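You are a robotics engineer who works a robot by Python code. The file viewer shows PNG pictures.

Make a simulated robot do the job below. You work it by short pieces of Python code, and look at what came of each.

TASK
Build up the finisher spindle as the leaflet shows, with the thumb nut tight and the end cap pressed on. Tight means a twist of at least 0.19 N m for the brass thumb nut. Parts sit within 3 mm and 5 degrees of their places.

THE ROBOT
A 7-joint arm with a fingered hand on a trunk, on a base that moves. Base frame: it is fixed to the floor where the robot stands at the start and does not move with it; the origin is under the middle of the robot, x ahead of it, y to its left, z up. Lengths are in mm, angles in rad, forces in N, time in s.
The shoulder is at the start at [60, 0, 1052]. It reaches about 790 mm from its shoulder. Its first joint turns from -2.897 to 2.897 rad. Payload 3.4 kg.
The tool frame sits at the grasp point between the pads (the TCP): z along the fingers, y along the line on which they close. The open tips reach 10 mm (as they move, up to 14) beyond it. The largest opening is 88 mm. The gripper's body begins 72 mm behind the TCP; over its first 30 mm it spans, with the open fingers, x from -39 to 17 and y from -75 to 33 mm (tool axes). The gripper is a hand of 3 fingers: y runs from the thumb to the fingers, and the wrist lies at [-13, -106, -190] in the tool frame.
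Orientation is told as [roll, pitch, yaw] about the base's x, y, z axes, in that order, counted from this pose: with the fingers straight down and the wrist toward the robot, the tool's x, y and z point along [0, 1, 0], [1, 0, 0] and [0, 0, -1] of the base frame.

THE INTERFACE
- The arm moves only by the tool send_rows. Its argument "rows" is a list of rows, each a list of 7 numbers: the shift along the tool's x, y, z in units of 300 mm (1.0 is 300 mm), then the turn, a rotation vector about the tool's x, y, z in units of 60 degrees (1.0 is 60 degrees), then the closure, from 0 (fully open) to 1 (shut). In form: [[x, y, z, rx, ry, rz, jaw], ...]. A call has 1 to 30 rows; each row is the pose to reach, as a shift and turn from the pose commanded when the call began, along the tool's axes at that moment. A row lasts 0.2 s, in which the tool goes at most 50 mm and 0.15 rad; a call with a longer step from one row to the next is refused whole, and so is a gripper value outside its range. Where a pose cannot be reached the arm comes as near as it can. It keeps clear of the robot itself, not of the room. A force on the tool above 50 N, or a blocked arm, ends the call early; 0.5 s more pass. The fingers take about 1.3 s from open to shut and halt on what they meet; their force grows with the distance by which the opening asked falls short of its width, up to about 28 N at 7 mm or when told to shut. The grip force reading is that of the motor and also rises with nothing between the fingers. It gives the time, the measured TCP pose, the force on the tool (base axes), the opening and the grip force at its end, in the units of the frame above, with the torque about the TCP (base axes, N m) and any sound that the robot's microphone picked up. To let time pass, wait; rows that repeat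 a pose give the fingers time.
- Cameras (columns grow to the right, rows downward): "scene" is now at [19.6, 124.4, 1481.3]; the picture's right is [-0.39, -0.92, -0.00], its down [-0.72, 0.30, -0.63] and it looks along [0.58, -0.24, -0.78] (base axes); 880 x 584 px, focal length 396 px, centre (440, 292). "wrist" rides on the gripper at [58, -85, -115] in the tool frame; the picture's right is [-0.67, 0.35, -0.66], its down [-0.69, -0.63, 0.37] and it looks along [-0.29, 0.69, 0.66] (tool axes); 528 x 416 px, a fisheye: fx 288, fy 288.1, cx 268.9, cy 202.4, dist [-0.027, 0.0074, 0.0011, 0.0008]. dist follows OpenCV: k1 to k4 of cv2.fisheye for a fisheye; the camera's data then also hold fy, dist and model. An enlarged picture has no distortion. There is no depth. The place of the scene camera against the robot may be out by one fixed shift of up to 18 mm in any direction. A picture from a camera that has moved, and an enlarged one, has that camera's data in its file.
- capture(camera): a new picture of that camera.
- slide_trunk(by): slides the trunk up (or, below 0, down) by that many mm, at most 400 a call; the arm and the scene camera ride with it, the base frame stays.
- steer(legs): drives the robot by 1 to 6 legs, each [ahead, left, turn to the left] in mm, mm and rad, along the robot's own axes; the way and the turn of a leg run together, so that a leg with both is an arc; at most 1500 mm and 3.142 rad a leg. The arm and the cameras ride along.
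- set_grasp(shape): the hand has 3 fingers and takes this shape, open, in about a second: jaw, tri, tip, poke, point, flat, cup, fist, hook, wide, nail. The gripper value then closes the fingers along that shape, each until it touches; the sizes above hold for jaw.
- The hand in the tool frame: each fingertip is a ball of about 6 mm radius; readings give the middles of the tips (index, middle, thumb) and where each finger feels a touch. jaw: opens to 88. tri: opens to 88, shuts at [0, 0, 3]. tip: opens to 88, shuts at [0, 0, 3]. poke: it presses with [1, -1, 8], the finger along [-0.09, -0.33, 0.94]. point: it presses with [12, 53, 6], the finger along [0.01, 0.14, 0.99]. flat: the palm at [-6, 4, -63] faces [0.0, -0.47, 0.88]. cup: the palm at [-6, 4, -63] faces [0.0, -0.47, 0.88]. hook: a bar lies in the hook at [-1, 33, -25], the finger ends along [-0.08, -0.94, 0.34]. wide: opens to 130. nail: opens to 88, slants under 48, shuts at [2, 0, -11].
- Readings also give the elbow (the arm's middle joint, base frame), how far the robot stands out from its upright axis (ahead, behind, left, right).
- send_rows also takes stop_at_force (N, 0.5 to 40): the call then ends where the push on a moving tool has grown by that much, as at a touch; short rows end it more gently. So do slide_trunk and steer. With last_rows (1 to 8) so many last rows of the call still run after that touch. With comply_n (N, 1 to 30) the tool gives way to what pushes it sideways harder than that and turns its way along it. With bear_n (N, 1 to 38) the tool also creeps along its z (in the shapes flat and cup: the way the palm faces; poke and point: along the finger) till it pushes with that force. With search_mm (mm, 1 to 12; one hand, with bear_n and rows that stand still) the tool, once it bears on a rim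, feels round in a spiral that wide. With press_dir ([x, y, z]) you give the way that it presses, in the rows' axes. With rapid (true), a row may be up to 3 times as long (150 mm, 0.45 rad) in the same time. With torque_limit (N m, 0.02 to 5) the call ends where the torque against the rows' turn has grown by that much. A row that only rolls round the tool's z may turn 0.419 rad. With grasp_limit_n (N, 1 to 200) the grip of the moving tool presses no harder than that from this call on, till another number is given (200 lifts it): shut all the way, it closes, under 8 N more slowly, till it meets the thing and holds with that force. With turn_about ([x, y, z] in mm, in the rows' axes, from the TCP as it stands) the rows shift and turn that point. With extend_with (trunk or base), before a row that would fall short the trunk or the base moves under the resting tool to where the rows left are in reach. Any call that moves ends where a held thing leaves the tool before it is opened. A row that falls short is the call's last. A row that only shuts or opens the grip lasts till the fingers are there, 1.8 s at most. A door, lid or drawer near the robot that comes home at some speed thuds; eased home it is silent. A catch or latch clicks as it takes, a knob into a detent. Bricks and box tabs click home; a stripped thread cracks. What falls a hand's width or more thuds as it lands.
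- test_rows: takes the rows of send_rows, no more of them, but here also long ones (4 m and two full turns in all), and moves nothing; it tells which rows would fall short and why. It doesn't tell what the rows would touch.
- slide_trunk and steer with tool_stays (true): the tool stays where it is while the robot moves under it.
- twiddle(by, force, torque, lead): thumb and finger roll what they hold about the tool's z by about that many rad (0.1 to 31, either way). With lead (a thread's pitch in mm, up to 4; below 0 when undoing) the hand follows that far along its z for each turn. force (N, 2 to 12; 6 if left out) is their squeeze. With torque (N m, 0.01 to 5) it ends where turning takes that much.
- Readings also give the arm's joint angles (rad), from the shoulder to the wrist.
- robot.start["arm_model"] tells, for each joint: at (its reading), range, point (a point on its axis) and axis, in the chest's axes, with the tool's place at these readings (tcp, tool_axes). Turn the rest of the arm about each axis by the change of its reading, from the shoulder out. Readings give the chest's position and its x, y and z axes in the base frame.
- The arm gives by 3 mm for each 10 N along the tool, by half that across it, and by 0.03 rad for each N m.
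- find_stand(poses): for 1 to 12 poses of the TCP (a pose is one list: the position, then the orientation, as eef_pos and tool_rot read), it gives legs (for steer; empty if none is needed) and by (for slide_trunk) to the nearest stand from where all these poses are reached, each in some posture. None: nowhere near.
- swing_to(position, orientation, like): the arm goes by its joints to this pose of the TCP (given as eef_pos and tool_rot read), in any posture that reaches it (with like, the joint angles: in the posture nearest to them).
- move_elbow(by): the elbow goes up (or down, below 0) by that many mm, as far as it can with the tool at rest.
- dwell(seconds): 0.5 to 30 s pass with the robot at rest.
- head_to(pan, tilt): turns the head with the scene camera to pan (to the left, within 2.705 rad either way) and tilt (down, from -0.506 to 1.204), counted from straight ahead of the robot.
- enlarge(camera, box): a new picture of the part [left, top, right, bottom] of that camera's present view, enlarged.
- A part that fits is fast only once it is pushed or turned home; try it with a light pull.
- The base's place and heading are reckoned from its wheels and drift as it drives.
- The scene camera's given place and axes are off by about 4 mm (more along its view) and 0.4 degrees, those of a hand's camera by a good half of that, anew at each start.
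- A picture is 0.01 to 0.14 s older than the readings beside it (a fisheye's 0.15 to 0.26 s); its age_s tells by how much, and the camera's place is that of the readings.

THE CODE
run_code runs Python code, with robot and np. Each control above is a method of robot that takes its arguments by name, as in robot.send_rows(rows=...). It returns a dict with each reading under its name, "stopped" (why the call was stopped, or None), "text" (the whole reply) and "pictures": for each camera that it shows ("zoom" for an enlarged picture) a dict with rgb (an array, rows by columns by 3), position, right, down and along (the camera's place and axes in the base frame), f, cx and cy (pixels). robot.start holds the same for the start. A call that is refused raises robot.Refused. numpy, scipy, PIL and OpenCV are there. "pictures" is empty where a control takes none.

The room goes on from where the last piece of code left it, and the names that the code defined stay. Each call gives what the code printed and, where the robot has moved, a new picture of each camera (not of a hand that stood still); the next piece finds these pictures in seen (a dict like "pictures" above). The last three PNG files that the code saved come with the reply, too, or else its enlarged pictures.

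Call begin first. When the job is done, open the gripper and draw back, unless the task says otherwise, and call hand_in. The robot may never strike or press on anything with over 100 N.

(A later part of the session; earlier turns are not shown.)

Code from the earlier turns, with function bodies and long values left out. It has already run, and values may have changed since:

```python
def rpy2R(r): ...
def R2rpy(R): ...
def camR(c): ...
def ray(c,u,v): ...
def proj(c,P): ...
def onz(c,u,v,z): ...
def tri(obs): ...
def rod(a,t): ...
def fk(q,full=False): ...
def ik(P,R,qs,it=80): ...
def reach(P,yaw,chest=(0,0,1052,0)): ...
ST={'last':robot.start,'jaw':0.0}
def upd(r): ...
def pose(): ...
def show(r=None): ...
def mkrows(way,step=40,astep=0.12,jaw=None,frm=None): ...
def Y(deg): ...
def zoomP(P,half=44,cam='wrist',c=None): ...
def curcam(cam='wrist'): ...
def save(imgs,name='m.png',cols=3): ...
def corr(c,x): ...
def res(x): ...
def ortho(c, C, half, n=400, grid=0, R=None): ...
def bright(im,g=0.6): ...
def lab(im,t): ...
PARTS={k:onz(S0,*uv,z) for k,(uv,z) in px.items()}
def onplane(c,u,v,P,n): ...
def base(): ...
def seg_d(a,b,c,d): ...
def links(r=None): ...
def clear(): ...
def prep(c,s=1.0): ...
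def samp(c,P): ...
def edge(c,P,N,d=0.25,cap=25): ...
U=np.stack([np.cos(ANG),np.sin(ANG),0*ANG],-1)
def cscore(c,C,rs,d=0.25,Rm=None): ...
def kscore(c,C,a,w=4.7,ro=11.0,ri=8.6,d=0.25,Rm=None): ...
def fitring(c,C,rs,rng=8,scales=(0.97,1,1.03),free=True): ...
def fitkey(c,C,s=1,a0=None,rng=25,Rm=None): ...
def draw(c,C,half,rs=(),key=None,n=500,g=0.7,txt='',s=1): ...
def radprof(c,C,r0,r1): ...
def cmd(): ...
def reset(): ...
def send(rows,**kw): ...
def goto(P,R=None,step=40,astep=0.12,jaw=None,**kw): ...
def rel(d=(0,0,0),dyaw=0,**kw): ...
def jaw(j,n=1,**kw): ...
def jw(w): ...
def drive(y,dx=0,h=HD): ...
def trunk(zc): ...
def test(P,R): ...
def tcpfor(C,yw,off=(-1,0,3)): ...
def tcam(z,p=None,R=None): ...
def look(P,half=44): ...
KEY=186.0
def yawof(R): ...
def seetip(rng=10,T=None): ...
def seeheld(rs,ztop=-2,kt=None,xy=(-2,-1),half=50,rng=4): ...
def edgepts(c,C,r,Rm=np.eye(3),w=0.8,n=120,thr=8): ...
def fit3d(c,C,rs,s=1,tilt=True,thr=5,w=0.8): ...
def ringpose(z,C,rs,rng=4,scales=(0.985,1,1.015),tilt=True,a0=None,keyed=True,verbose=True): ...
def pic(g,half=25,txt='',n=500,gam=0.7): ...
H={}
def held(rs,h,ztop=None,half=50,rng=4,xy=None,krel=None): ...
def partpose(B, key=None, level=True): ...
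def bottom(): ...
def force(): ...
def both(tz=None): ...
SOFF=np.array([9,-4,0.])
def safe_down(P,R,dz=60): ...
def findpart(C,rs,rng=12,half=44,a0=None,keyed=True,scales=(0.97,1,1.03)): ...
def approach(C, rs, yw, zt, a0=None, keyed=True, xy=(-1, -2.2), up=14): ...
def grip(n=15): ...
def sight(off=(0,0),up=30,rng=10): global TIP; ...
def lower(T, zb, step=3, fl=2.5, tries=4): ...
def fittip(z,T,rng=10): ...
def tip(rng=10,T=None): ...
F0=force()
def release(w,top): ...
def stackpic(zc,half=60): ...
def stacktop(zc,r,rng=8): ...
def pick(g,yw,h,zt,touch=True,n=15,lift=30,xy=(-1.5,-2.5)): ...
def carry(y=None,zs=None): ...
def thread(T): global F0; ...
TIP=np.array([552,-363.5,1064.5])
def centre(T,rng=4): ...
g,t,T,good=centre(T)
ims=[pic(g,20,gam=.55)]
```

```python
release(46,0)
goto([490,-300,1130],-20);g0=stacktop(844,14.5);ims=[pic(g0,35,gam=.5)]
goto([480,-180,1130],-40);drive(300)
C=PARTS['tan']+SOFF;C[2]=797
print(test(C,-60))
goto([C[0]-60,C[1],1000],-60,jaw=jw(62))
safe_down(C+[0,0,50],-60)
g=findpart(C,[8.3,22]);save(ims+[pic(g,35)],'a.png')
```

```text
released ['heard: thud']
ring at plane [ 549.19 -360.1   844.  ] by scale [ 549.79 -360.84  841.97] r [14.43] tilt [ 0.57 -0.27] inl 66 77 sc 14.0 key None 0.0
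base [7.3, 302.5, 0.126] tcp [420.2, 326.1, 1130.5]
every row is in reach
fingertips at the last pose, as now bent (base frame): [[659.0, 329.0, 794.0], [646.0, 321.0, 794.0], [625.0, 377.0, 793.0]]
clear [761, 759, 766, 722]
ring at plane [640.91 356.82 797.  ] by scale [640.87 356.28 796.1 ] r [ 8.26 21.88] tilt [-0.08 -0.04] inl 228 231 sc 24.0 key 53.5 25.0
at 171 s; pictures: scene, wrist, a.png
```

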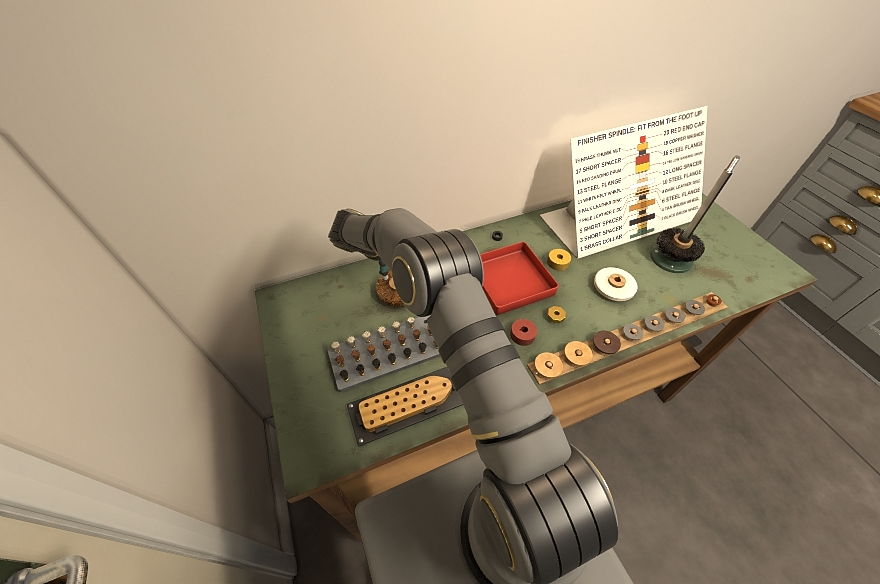

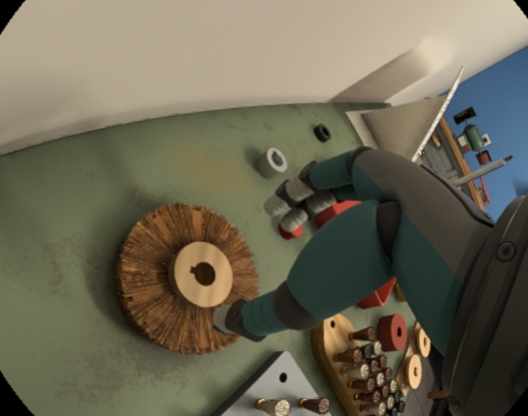

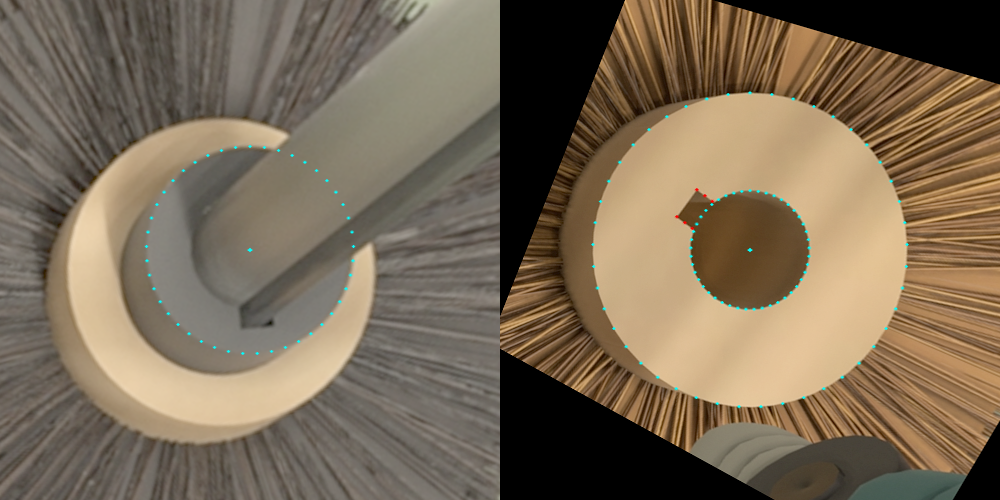

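```python
g=pick(g,-60,36,-2.3,n=20);ims=[pic(g,35)]
rel([0,0,100]);goto([450,330,1170],0)
drive(-420);show()
P,R=partpose(TIP+[0,0,70]);print(yawof(R),test(P,R))
save(ims,'a.png')
```

```text
ring at plane [639.8  356.41 796.1 ] by scale [639.85 356.8  796.58] r [ 8.34 22.08] tilt [-0.19  0.  ] inl 204 211 sc 21.9 key 53.5 25.0
STOPPED: stopped in row 6: the force on the tool changed by as much as was asked; the commanded pose now lies on the row's line, as far along as the tool got
ring at plane [638.76 355.76 796.58] by scale [639.05 358.13 799.15] r [ 8.5  22.51] tilt [ 0.28 -0.69] inl 191 199 sc 21.1 key 54.5 25.0
pre-grip in tool [-1.7  -3.34 -1.96]
w 33.9 g 19.7 [[6.1, 22.4, 3.1], [-8.4, 22.1, 3.0], [0.3, -26.9, 2.4]] [[5.0, 18.9, 2.7], [-8.9, 18.4, 3.9], [0.6, -24.4, 3.1]] [0.03, 0.23, 1.38]
F [-0.14 -0.01 -1.  ]
ring at plane [639.35 357.91 828.49] by scale [639.37 358.09 828.69] r [ 8.32 22.04] tilt [0.32 0.25] inl 170 175 sc 19.1 key 54.0 25.0
  in tool [-1.61 -3.8  -2.16] n [-0.04  0.21] krel 114.2
base [97.6, -429.5, 0.144] tcp [539.7, -390.7, 1170.1]
t 187.0 pos [539.7, -390.7, 1170.1] rot [0.46 0.   1.83] F [0.4, 0.0, -0.6] T [-0.03, -0.02, -0.01] w 32.9 g 19.4
71.8373685944853 every row is in reach
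fingertips at the last pose, as now bent (base frame): [[553.0, -337.0, 1165.0], [567.0, -342.0, 1165.0], [542.0, -385.0, 1165.0]]
at 187 s; pictures: scene, wrist, a.png
```

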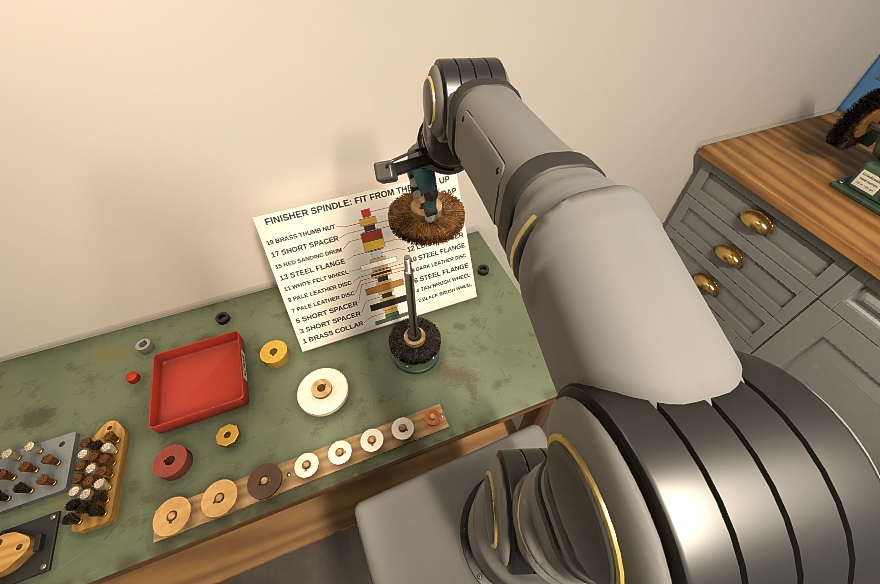

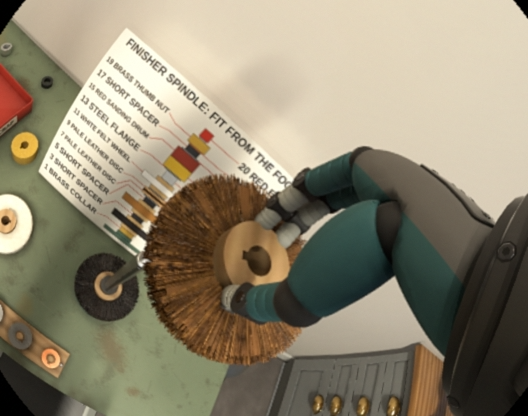

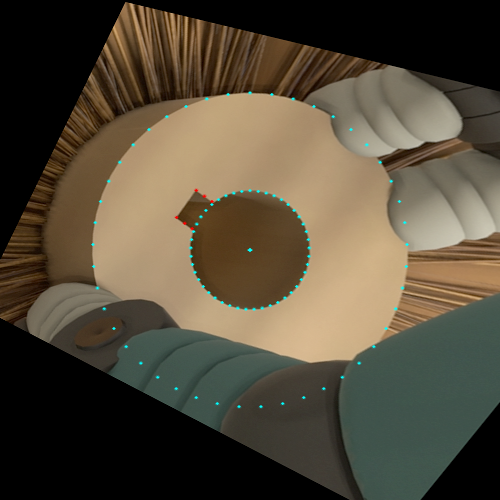

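```python
def keycheck(t):
    z=t['z'];T=t['Cp']
    # shoulder circle gives a local centre, then the key's top face
    S0_=T-[0,0,34.2];a=KEY+np.arange(-15,15,0.5);sc=kscore(z,S0_,a,w=3.3,ro=10.3,ri=8.3,d=0.2)
    print('key seen at',a[sc.argmax()],round(float(sc.max()),1))
    return draw(z,S0_,15,[8.0],KEY,g=0.5)
g,t=sight((35,-50),20,rng=16)
save([pic(g,35),pic(t),keycheck(t)],'a.png')
```

```text
ring at plane [ 601.03 -326.82 1120.32] by scale [ 601.21 -326.69 1120.08] r [ 8.31 21.94] tilt [-0.08  0.17] inl 171 181 sc 19.2 key 184.5 25.0
  in tool [-1.36 -3.69 -1.92] n [0.01 0.34] krel 112.7
tip plane [ 552.9  -353.76 1064.5 ] scale [ 552.79 -353.86 1065.02] r [5.02] inl 13 sc 7.2 sd 6.7
key seen at 193.5 15.4
at 191 s; pictures: scene, wrist, a.png
```

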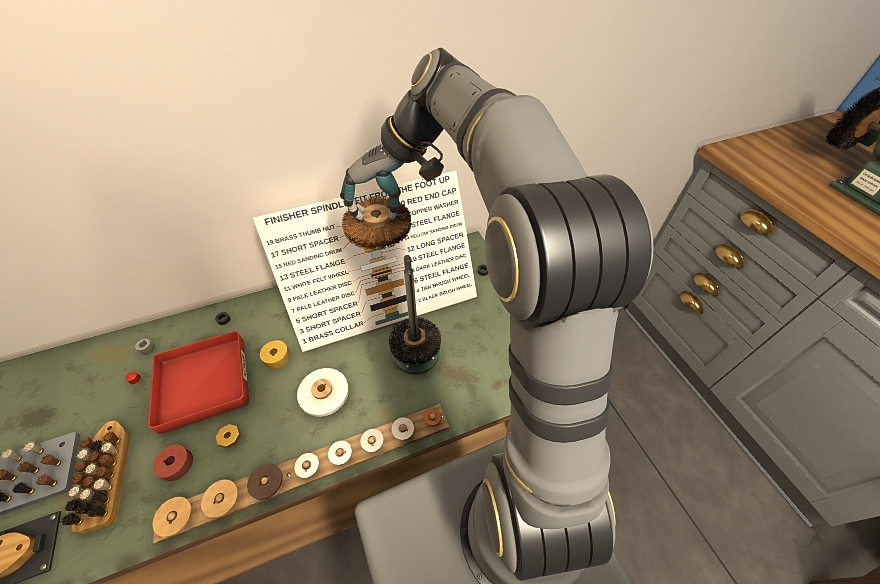

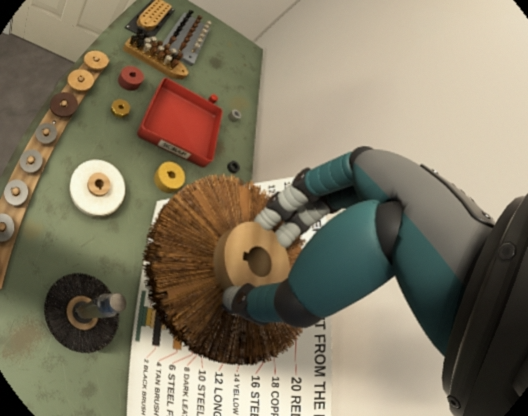

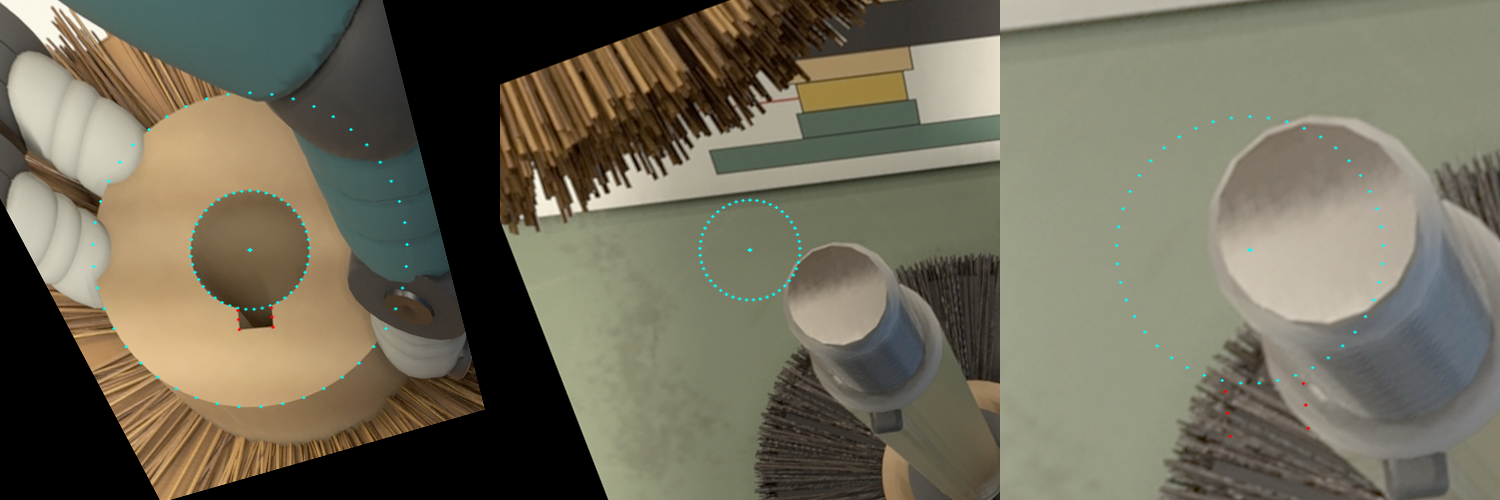

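```python
from scipy.ndimage import maximum_filter
def fittip(z,T,rng=10):
    T=np.array(T,float);t=np.arange(-rng,rng+.01,0.3);G=T+np.stack(list(np.meshgrid(t,t,indexing='ij'))+[np.zeros((len(t),len(t)))],-1)
    P=G[...,None,:]+5.0*U;S=edge(z,P,U,0.3,cap=10).mean(-1)
    pk=np.argwhere(S==maximum_filter(S,5));pk=sorted(pk,key=lambda i:-S[tuple(i)])[:10];best=None
    for i in pk:
        i=tuple(i)
        try:f=fit3d(z,G[i],[5.0],1,tilt=False,thr=2,w=0.45)
        except Exception: continue
        r=f['r'][0];inner=edge(z,f['C']+np.vstack([U*4.2,U*3.5,U*2.5]),np.vstack([U,U,U]),0.3,cap=10).mean()
        q=f['inl']-8*inner-150*max(0,abs(r-5.02)-0.12)
        if best is None or q>best[0]:best=(q,f,inner)
    q,f,inner=best;s=f['r'][0]/5.02
    Cs=z['position']+(f['C']-z['position'])/s
    print('tip plane',f['C'],'scale',Cs,'r',f['r'],'inl',f['inl'],'inner',round(float(inner),1))
    return dict(C=Cs,Cp=f['C'],key=None,z=z,rs=[5.02],inl=f['inl'])
t=tip(16);T=(t['C']+t['Cp'])/2
save([pic(t),keycheck(t)],'a.png')
```

```text
tip plane [ 548.34 -362.51 1064.5 ] scale [ 548.8  -362.16 1061.95] r [4.94] inl 115 inner 3.9
key seen at 189.0 19.2
at 191 s; pictures: a.png
```

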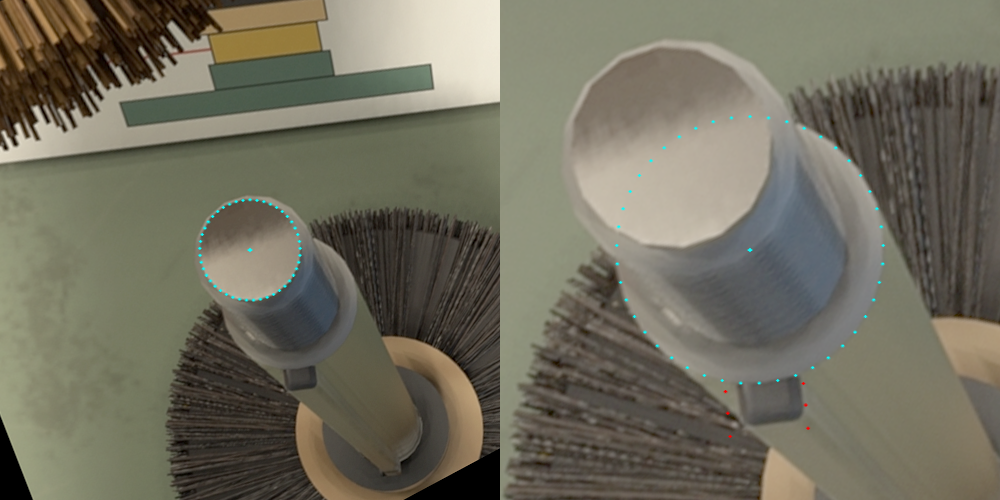

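```python
KEY=186.7;TIP=np.r_[T[:2],1064.5]
def centre(T,rng=4,gain=0.75):
    H0=dict(H)
    g=held(H['rs'],H['h'],krel=H['krel'],rng=2)
    if g['inl']<150 or np.linalg.norm(H['t']-H0['t'])>2.5: H.update(H0)
    else: H.update({k:H0[k] for k in('k','krel','n')})
    p,R=cmd();Ct=p+R@H['t']
    t=fittip(g['z'],np.r_[Ct[:2],T[2]],rng)
    Tn=0.7*t['C']+0.3*t['Cp'];e=Tn-Ct
    v=(Ct-g['z']['position'])[:2];v/=np.linalg.norm(v);w=np.array([-v[1],v[0]])
    ep=np.clip(e[:2]@w,-2.5,2.5);m=np.sqrt(max(2.6**2-ep**2,0.25));ev=np.clip(0.7*(e[:2]@v),-m,m);d=gain*(ep*w+ev*v)
    good=t['inl']>65 and np.hypot(*e[:2])<4.5 and abs(t['C'][2]-T[2])<5
    print('   tip - top',e,'move',d,good)
    if good: rel([d[0],d[1],0])
    return g,t,(Tn if good else T),good
T[2]=1064
T,good,ims=thread(T)
if good:
    ok=lower(T,T[2]-74,step=2,fl=3,tries=5);print(ok)
    ims.append(look(cmd()[0],55)['rgb'])
save(ims,'a.png',3)
```

```text
bottom [ 548.64 -362.42 1033.  ] depth 31.0 F [0.21 0.08 0.39] T [0.02, -0.01, 0.03]
ring at plane [ 549.27 -362.65 1069.  ] by scale [ 549.18 -362.71 1069.12] r [ 8.33 22.02] tilt [-0.3  -0.05] inl 170 179 sc 19.0 key 187.8 24.6
  in tool [-1.97 -3.83 -2.04] n [0.28 0.21] krel 113.7
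tip plane [ 549.69 -359.9  1064.  ] scale [ 549.57 -359.99 1064.17] r [5.03] inl 117 inner 2.6
   tip - top [ 0.43  2.75 -5.  ] move [-0.04  1.79] True
   bottom [ 549.3  -361.09  990.3 ] depth 73.8 F [-0.5  -0.42 -0.34] T [0.02, -0.05, 0.0]
True
at 204 s; pictures: scene, wrist, a.png
```

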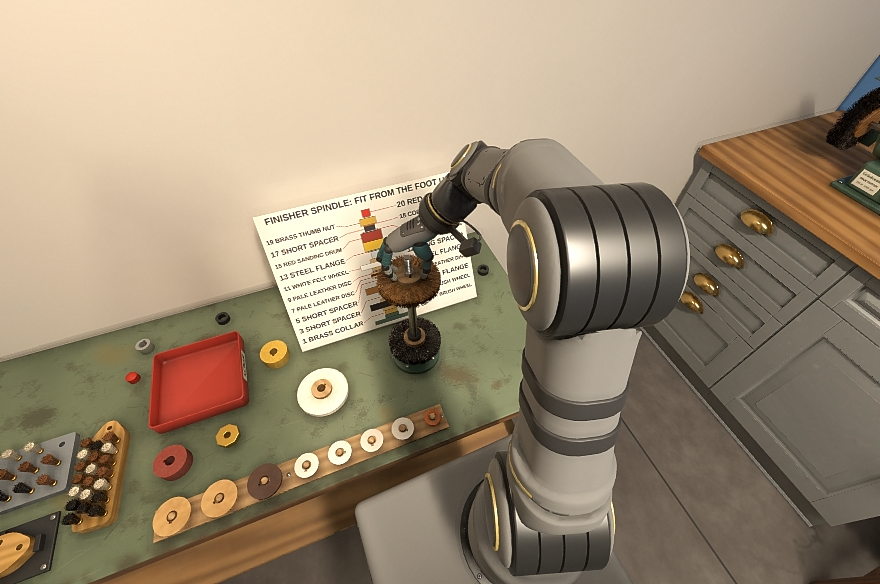

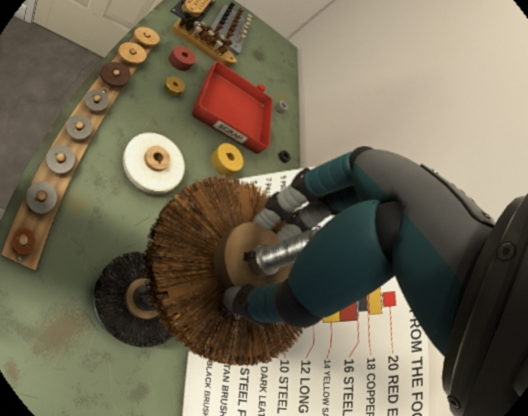

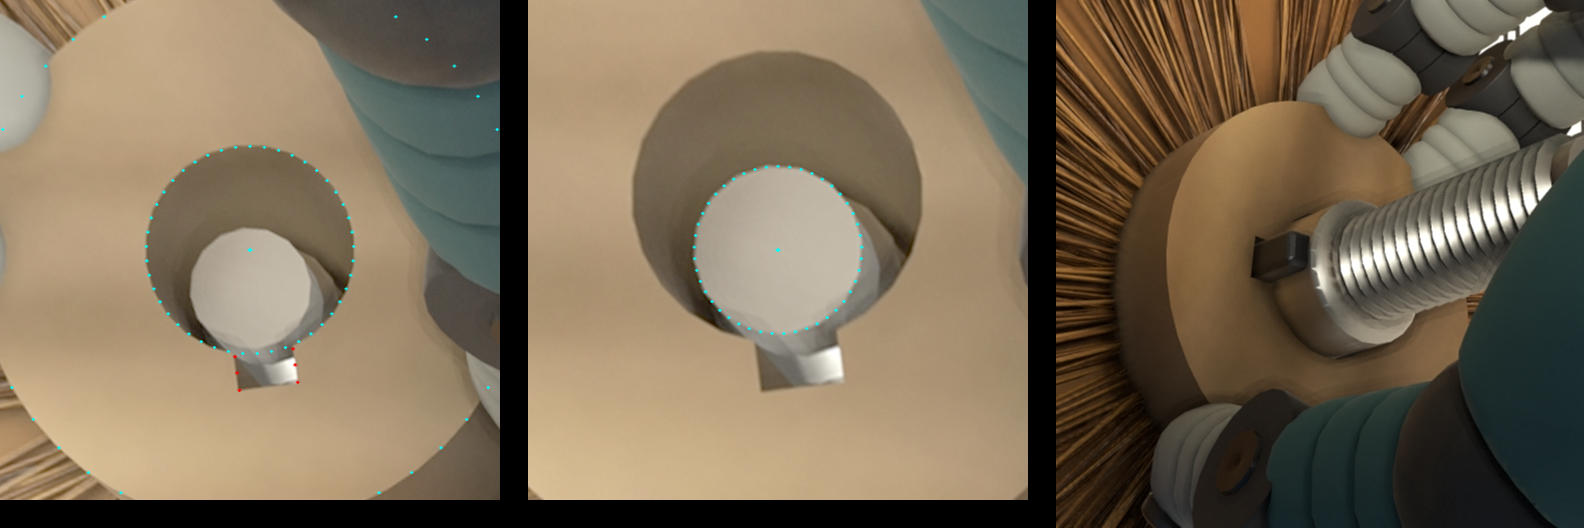

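```python
release(62,0)
goto([500,-420,1130],10,jaw=jw(46));g0=stacktop(880,22);ims=[pic(g0,35)]
goto([640,-610,1080],0);goto([680,-600,900],0);print(clear())
C=np.array([738,-580,773.])
print(test(C,0))
g=findpart(C,[8.3,14.5]);save(ims+[pic(g,50,gam=.5)],'a.png')
```

```text
released []
ring at plane [ 546.8  -360.51  880.  ] by scale [ 546.35 -360.57  881.18] r [22.07] tilt [ 0.67 -0.2 ] inl 93 106 sc 20.5 key None 0.0
[329, 241, 255, 262]
every row is in reach
fingertips at the last pose, as now bent (base frame): [[766.0, -575.0, 769.0], [766.0, -589.0, 770.0], [707.0, -580.0, 770.0]]
ring at plane [ 739.3  -576.07  773.  ] by scale [ 739.22 -576.06  773.13] r [ 8.32 14.5 ] tilt [-0.1   0.06] inl 212 226 sc 19.8 key 137.5 24.6
at 214 s; pictures: scene, wrist, a.png
```

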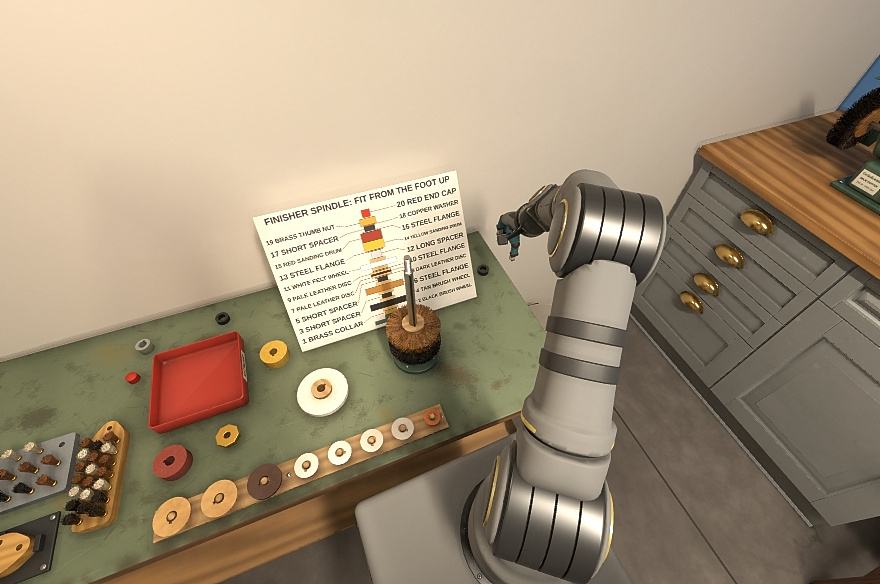

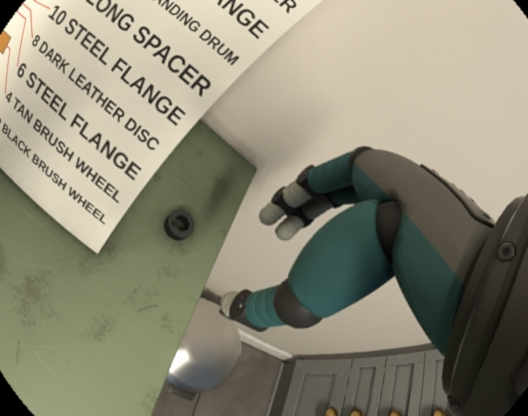

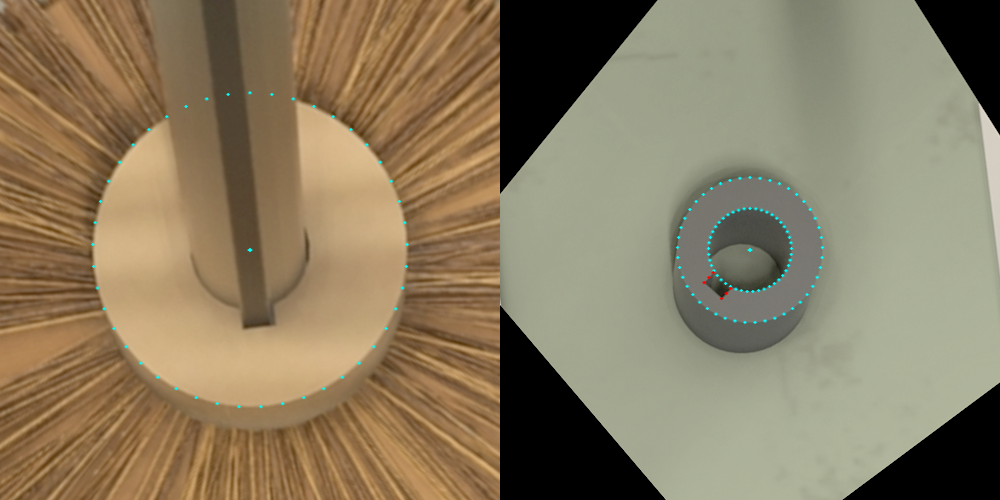

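```python
w=tcam(seen['wrist']);LC=onz(w,98,253,761);nx=np.array([-np.sin(.117),np.cos(.117),0])
print(LC,'gap',(LC-g['C'])@nx,onplane(w,322,0,LC,nx))
if (LC-g['C'])@nx>33:
    goto([725,-588,830],-3)
    g=pick(g,-3,12,-4.7);ims=[pic(g,25,gam=.5)]
    goto([690,-600,900]);goto([620,-590,1125])
    print(test(*partpose(TIP+[0,0,35])));save(ims,'a.png')
```

```text
[ 663.33 -533.69  761.  ] gap 50.933994889035375 [ 525.27 -549.92 1024.11]
ring at plane [ 739.8  -576.81  773.13] by scale [ 740.41 -577.3   772.21] r [ 8.26 14.38] tilt [-0.13 -0.06] inl 189 210 sc 19.9 key 138.0 24.8
STOPPED: stopped in row 5: the force on the tool changed by as much as was asked; the commanded pose now lies on the row's line, as far along as the tool got
ring at plane [ 739.52 -579.58  772.21] by scale [ 738.15 -578.43  774.15] r [ 8.47 14.75] tilt [0.02 0.  ] inl 181 197 sc 19.1 key 138.0 24.9
pre-grip in tool [-1.69 -5.22 -4.6 ]
w 21.3 g 10.1 [[4.8, 15.7, 2.9], [-10.4, 16.2, 2.9], [-0.6, -18.4, 1.9]] [[2.7, 11.8, 3.8], [-8.4, 13.8, 3.5], [-0.9, -14.4, 1.6]] [0.11, 0.29, 0.47]
F [-0.41  0.3  -0.1 ]
ring at plane [ 738.42 -580.09  804.45] by scale [ 738.3  -579.98  804.61] r [ 8.35 14.5 ] tilt [ 0.63 -0.57] inl 147 160 sc 16.3 key 138.4 25.0
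  in tool [-3.44 -2.75 -4.76] n [-0.64  0.76] krel 141.5
every row is in reach
fingertips at the last pose, as now bent (base frame): [[554.0, -345.0, 1105.0], [566.0, -353.0, 1105.0], [534.0, -371.0, 1105.0]]
at 227 s; pictures: scene, wrist, a.png
```

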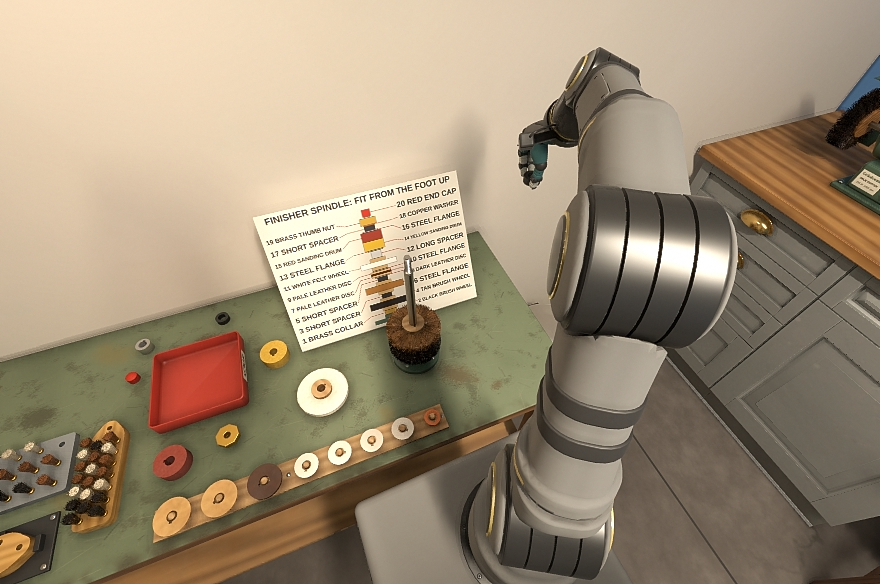

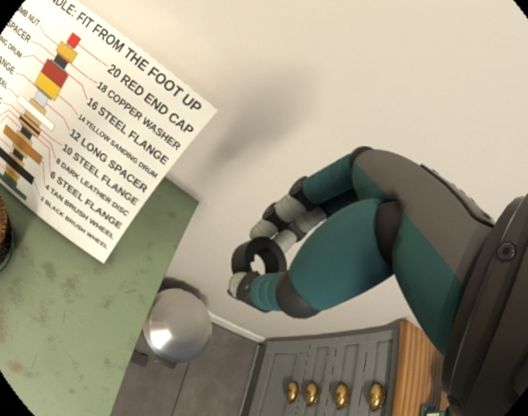

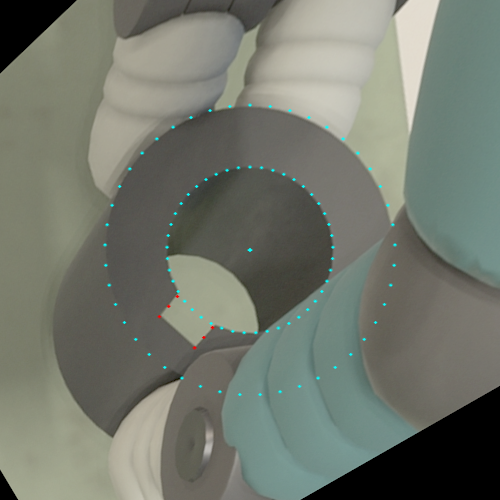

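```python
def fit(off=(0,0),up=35,depth=None,rng=10):
    global TIP,T
    g,t=sight(off,up,rng);ims=[pic(t),keycheck(t)];ok=False
    if t['inl']>70 and g['inl']>120:
        T=(t['C']+t['Cp'])/2;TIP=np.r_[T[:2],1064.5]
        T,good,im=thread(T);ims+=im
        if good:
            ok=lower(T,T[2]-(depth or 40+H['h']),step=2,fl=3,tries=5)
            ims.append(look(cmd()[0],55)['rgb'])
    print('OK' if ok else 'NOT OK');save(ims,'a.png',3);return ok
ok=fit(depth=55)
```

```text
ring at plane [ 549.31 -363.12 1112.03] by scale [ 549.33 -363.12 1112.02] r [ 8.34 14.47] tilt [-0.06 -1.4 ] inl 150 173 sc 17.0 key 186.7 25.0
  in tool [-4.25 -3.12 -4.75] n [-1.53 -0.28] krel 141.5
tip plane [ 546.13 -361.31 1064.5 ] scale [ 548.38 -360.95 1061.06] r [4.91] inl 105 inner 1.0
key seen at 187.7 19.6
   bottom [ 546.96 -360.88 1049.92] depth 12.9 F [ 0.12  0.3  -0.3 ] T [0.01, 0.01, 0.01]
ring at plane [ 547.84 -361.11 1061.92] by scale [ 549.   -360.99 1060.73] r [ 8.2  14.35] tilt [-1.32  0.84] inl 130 165 sc 15.6 key 208.3 13.2
  in tool [-5.75 -1.74 -3.53] n [-0.02 -0.57] krel 163.0
tip plane [ 550.25 -362.01 1062.78] scale [ 549.35 -362.1  1063.67] r [5.06] inl 121 inner 0.8
   tip - top [ 2.67 -1.19  1.49] move [ 1.44 -0.96] True
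STOPPED: stopped in row 12: the force on the tool changed by as much as was asked; the commanded pose now lies on the row's line, as far along as the tool got
   bottom [ 548.88 -361.79 1031.37] depth 32.0 F [0.01 0.62 0.71] T [0.05, -0.01, 0.06]
   bottom [ 548.23 -360.54 1009.19] depth 54.2 F [-0.54 -0.55 -0.17] T [-0.02, -0.02, 0.04]
OK
at 242 s; pictures: scene, wrist, a.png
```

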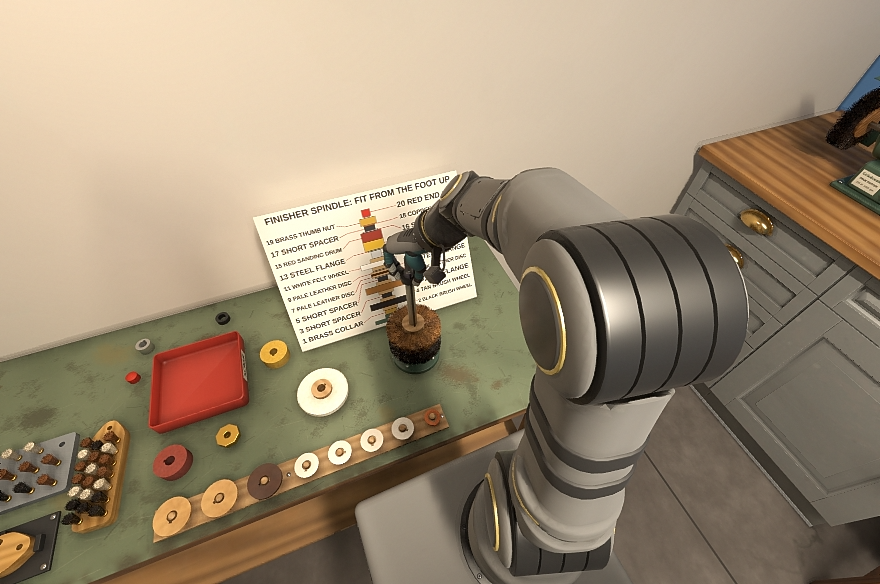

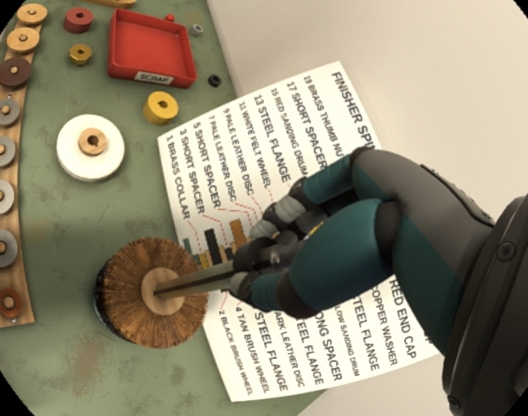

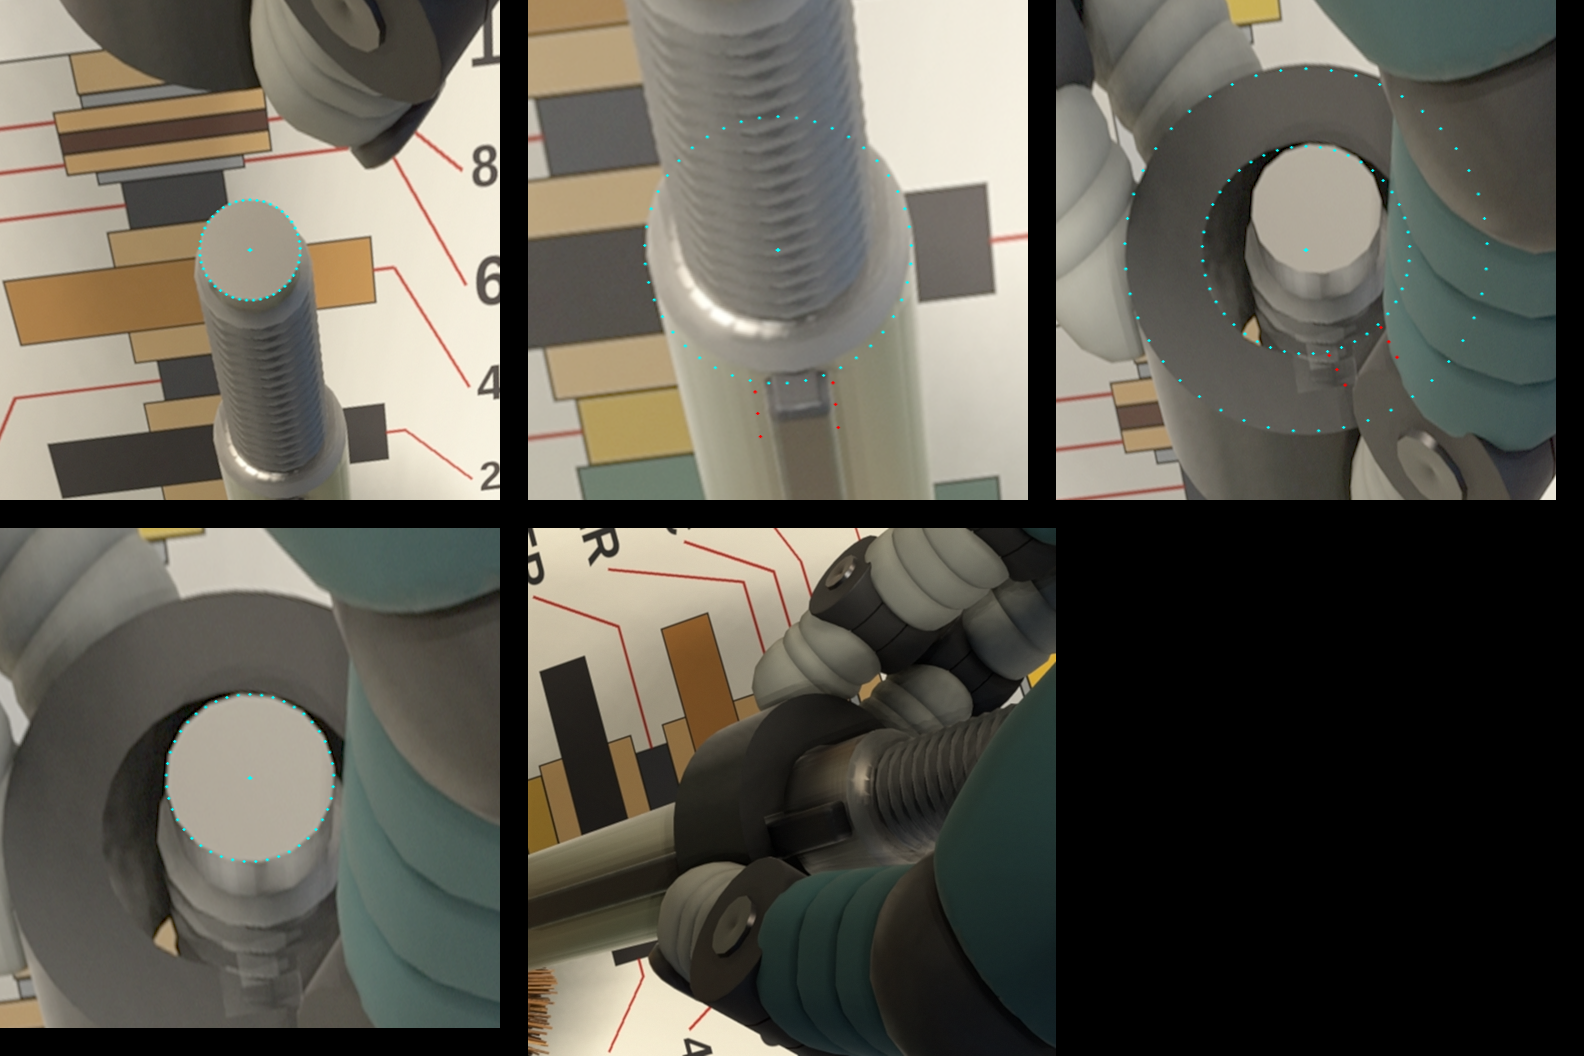

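```python
release(46,0)
goto([490,-380,1130],0,jaw=jw(56));g0=stacktop(893,14.5);ims=[pic(g0,35,gam=.5)]
drive(-250,dx=-110)
C=PARTS['f3']+[6,-2,0];C[2]=783
print(test(C,5))
goto([C[0],C[1],1100],5)
safe_down(C+[0,0,45],5)
g=findpart(C,[8.3,21]);save(ims+[pic(g,35),g['z']['rgb']],'a.png')
```

```text
released []
ring at plane [ 543.07 -358.78  893.  ] by scale [ 545.69 -359.49  886.34] r [14.23] tilt [-4.76 -1.32] inl 55 62 sc 14.0 key None 0.0
base [-33.6, -248.3, 0.12] tcp [355.6, -212.1, 1129.9]
every row is in reach
fingertips at the last pose, as now bent (base frame): [[418.0, -231.0, 779.0], [420.0, -246.0, 780.0], [350.0, -242.0, 780.0]]
clear [470, 284, 247, 203]
ring at plane [ 373.02 -237.79  783.  ] by scale [ 374.39 -238.66  780.27] r [ 8.18 20.64] tilt [0.11 0.16] inl 176 209 sc 20.6 key 178.0 24.5
at 257 s; pictures: scene, wrist, a.png
```

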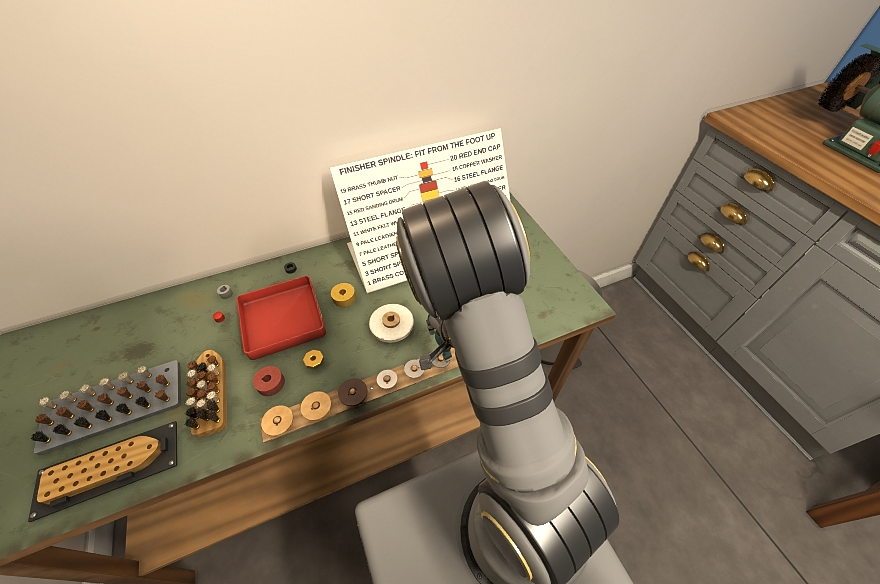

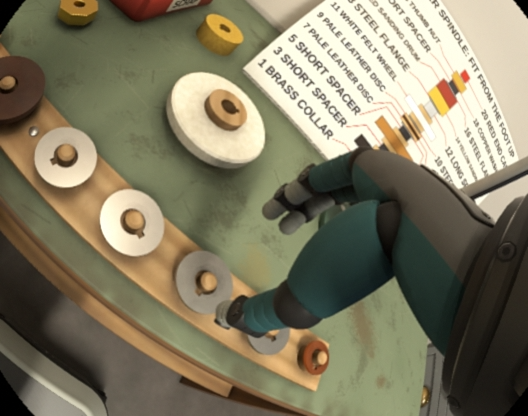

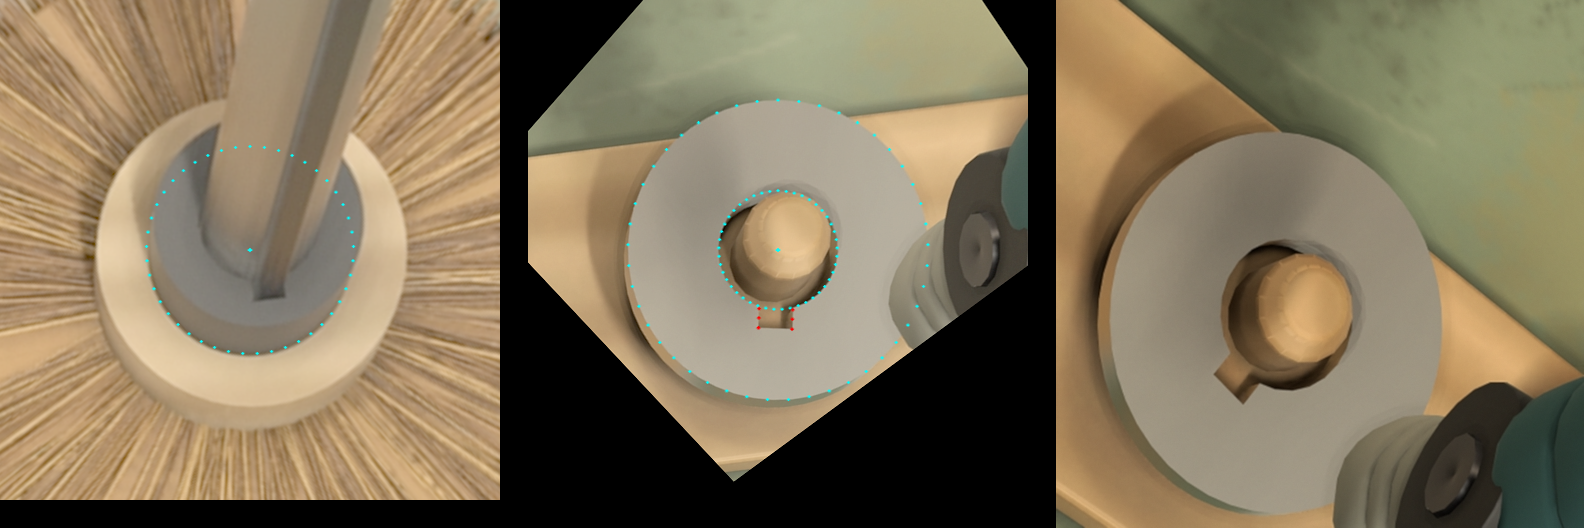

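```python
g=pick(g,5,3,-1.2,touch=False,n=9,xy=(-1.7,-2.5))
save([pic(g,30),g['z']['rgb']],'a.png')
```

```text
ring at plane [ 375.39 -239.82  780.27] by scale [ 374.56 -239.31  781.46] r [ 8.38 21.2 ] tilt [0.22 0.03] inl 143 179 sc 16.8 key 177.5 23.0
ring at plane [ 377.24 -239.55  781.46] by scale [ 376.77 -239.27  782.05] r [ 8.37 21.1 ] tilt [0.24 0.08] inl 145 169 sc 16.7 key 178.0 23.6
pre-grip in tool [-1.76 -0.17 -1.64]
w 25.2 g 7.8 [[4.1, 15.1, 2.7], [-9.8, 16.4, 2.9], [1.2, -21.5, 1.7]] [[3.8, 18.6, -12.4], [-7.2, 12.5, 3.4], [0.0, -18.0, 0.4]] [-1.51, 0.67, 0.13]
STOPPED: stopped in row 4: the held thing left the tool; the commanded pose is now the measured one
F [-0.25  0.4   1.24]
ring at plane [ 381.94 -237.35  792.8 ] by scale [ 381.99 -237.38  792.73] r [ 8.78 20.8 ] tilt [2.19 1.55] inl 25 62 sc 7.3 key 166.5 19.7
  in tool [-2.61  1.37 -1.13] n [1.35 2.38] krel 161.5
at 265 s; pictures: scene, wrist, a.png
```

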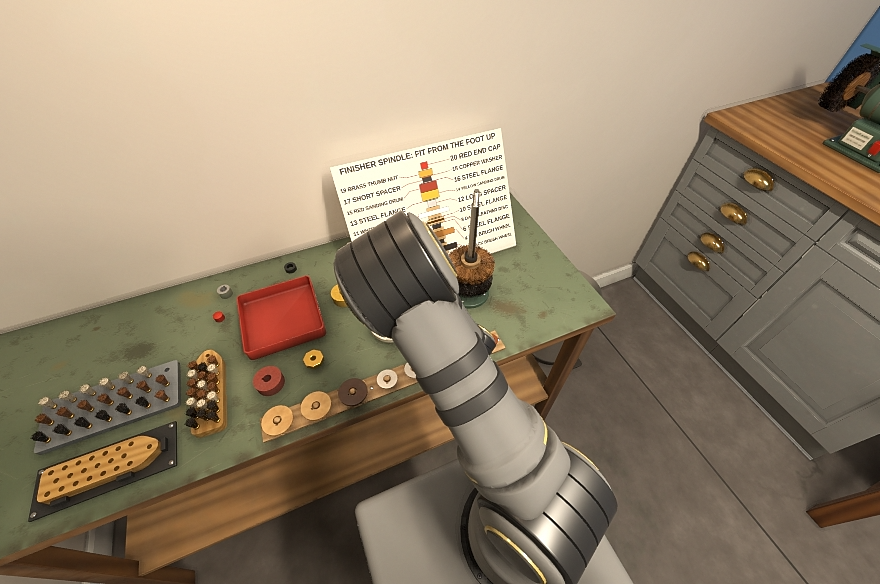

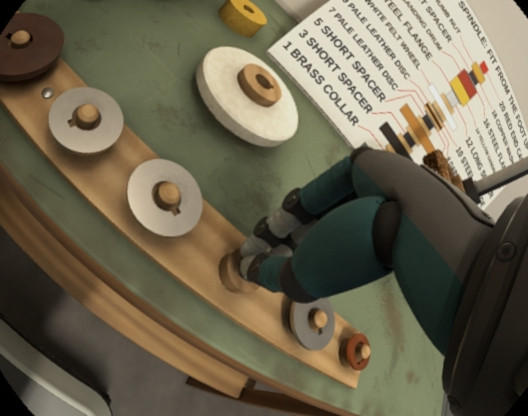

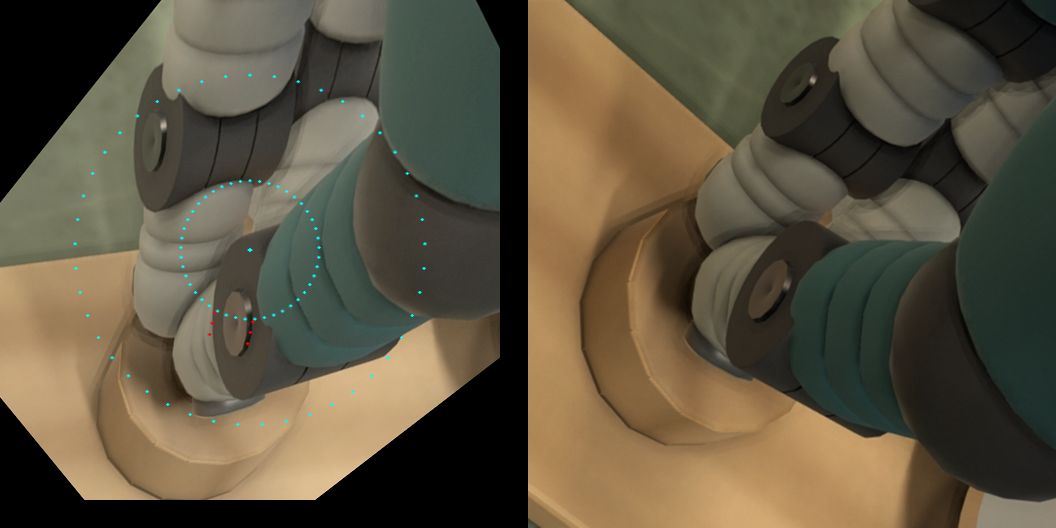

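```python
print(ST['last']['text'])
r=rel([0,0,60],step=8);print(r['text'])
rel([0,0,100])
```

```text
time: 265.3
eef_pos: [379.3, -234.5, 791.0]
tool_rot: [0.0, -0.001, 0.088]
contact_force: [-0.2, -0.4, 1.9]
mean force: [-0.25, 0.4, 1.24]
torque: [-0.01, 0.01, -0.02]
width: 0.1
grasp_force: 4.4
shape: jaw
fingertips: [[4.9, 0.2, 3.8], [-9.4, 5.5, 2.8], [0.2, -7.6, 2.3]]
touch: [-, [-5.9, 3.8, 8.7], [-0.4, -3.7, 5.3]]
joint angles: [-0.438, 0.764, -0.579, 2.388, 2.656, 0.663, -2.484]
elbow: [208.7, -146.2, 1264.6]
joints allow a turn about the tool's z of: [0.175, -3.84]
trunk travel left (down, up): [-570.0, 20.0]
robot x, y, heading: [-33.6, -248.4, 0.12]
stands out: [454.0, 275.0, 280.0, 279.0]
chest position: [-36.3, -245.7, 1096.7]
chest axes: [[0.993, 0.1183, 0.0004], [-0.1183, 0.993, -0.0006], [-0.0004, 0.0006, 1.0]]
head pan, tilt: [-0.396, 0.895]
time: 267.5
eef_pos: [379.0, -236.9, 849.8]
tool_rot: [0.0, -0.001, 0.088]
contact_force: [-0.6, 0.1, -0.3]
torque: [-0.02, 0.02, 0.0]
width: 0.0
grasp_force: 9.0
shape: jaw
fingertips: [[3.8, 2.0, 1.8], [-9.3, 1.7, 1.9], [-1.2, -5.6, 1.1]]
joint angles: [-0.473, 0.475, -0.658, 2.466, 2.48, 0.475, -2.438]
elbow: [156.0, -176.4, 1315.0]
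joints allow a turn about the tool's z of: [6.109, -3.84]
trunk travel left (down, up): [-570.0, 20.0]
robot x, y, heading: [-33.6, -248.4, 0.12]
stands out: [451.0, 275.0, 280.0, 279.0]
chest position: [-36.2, -245.8, 1096.6]
chest axes: [[0.993, 0.1183, 0.0003], [-0.1183, 0.993, -0.0006], [-0.0004, 0.0005, 1.0]]
head pan, tilt: [-0.396, 0.895]
at 269 s; pictures: scene, wrist
```

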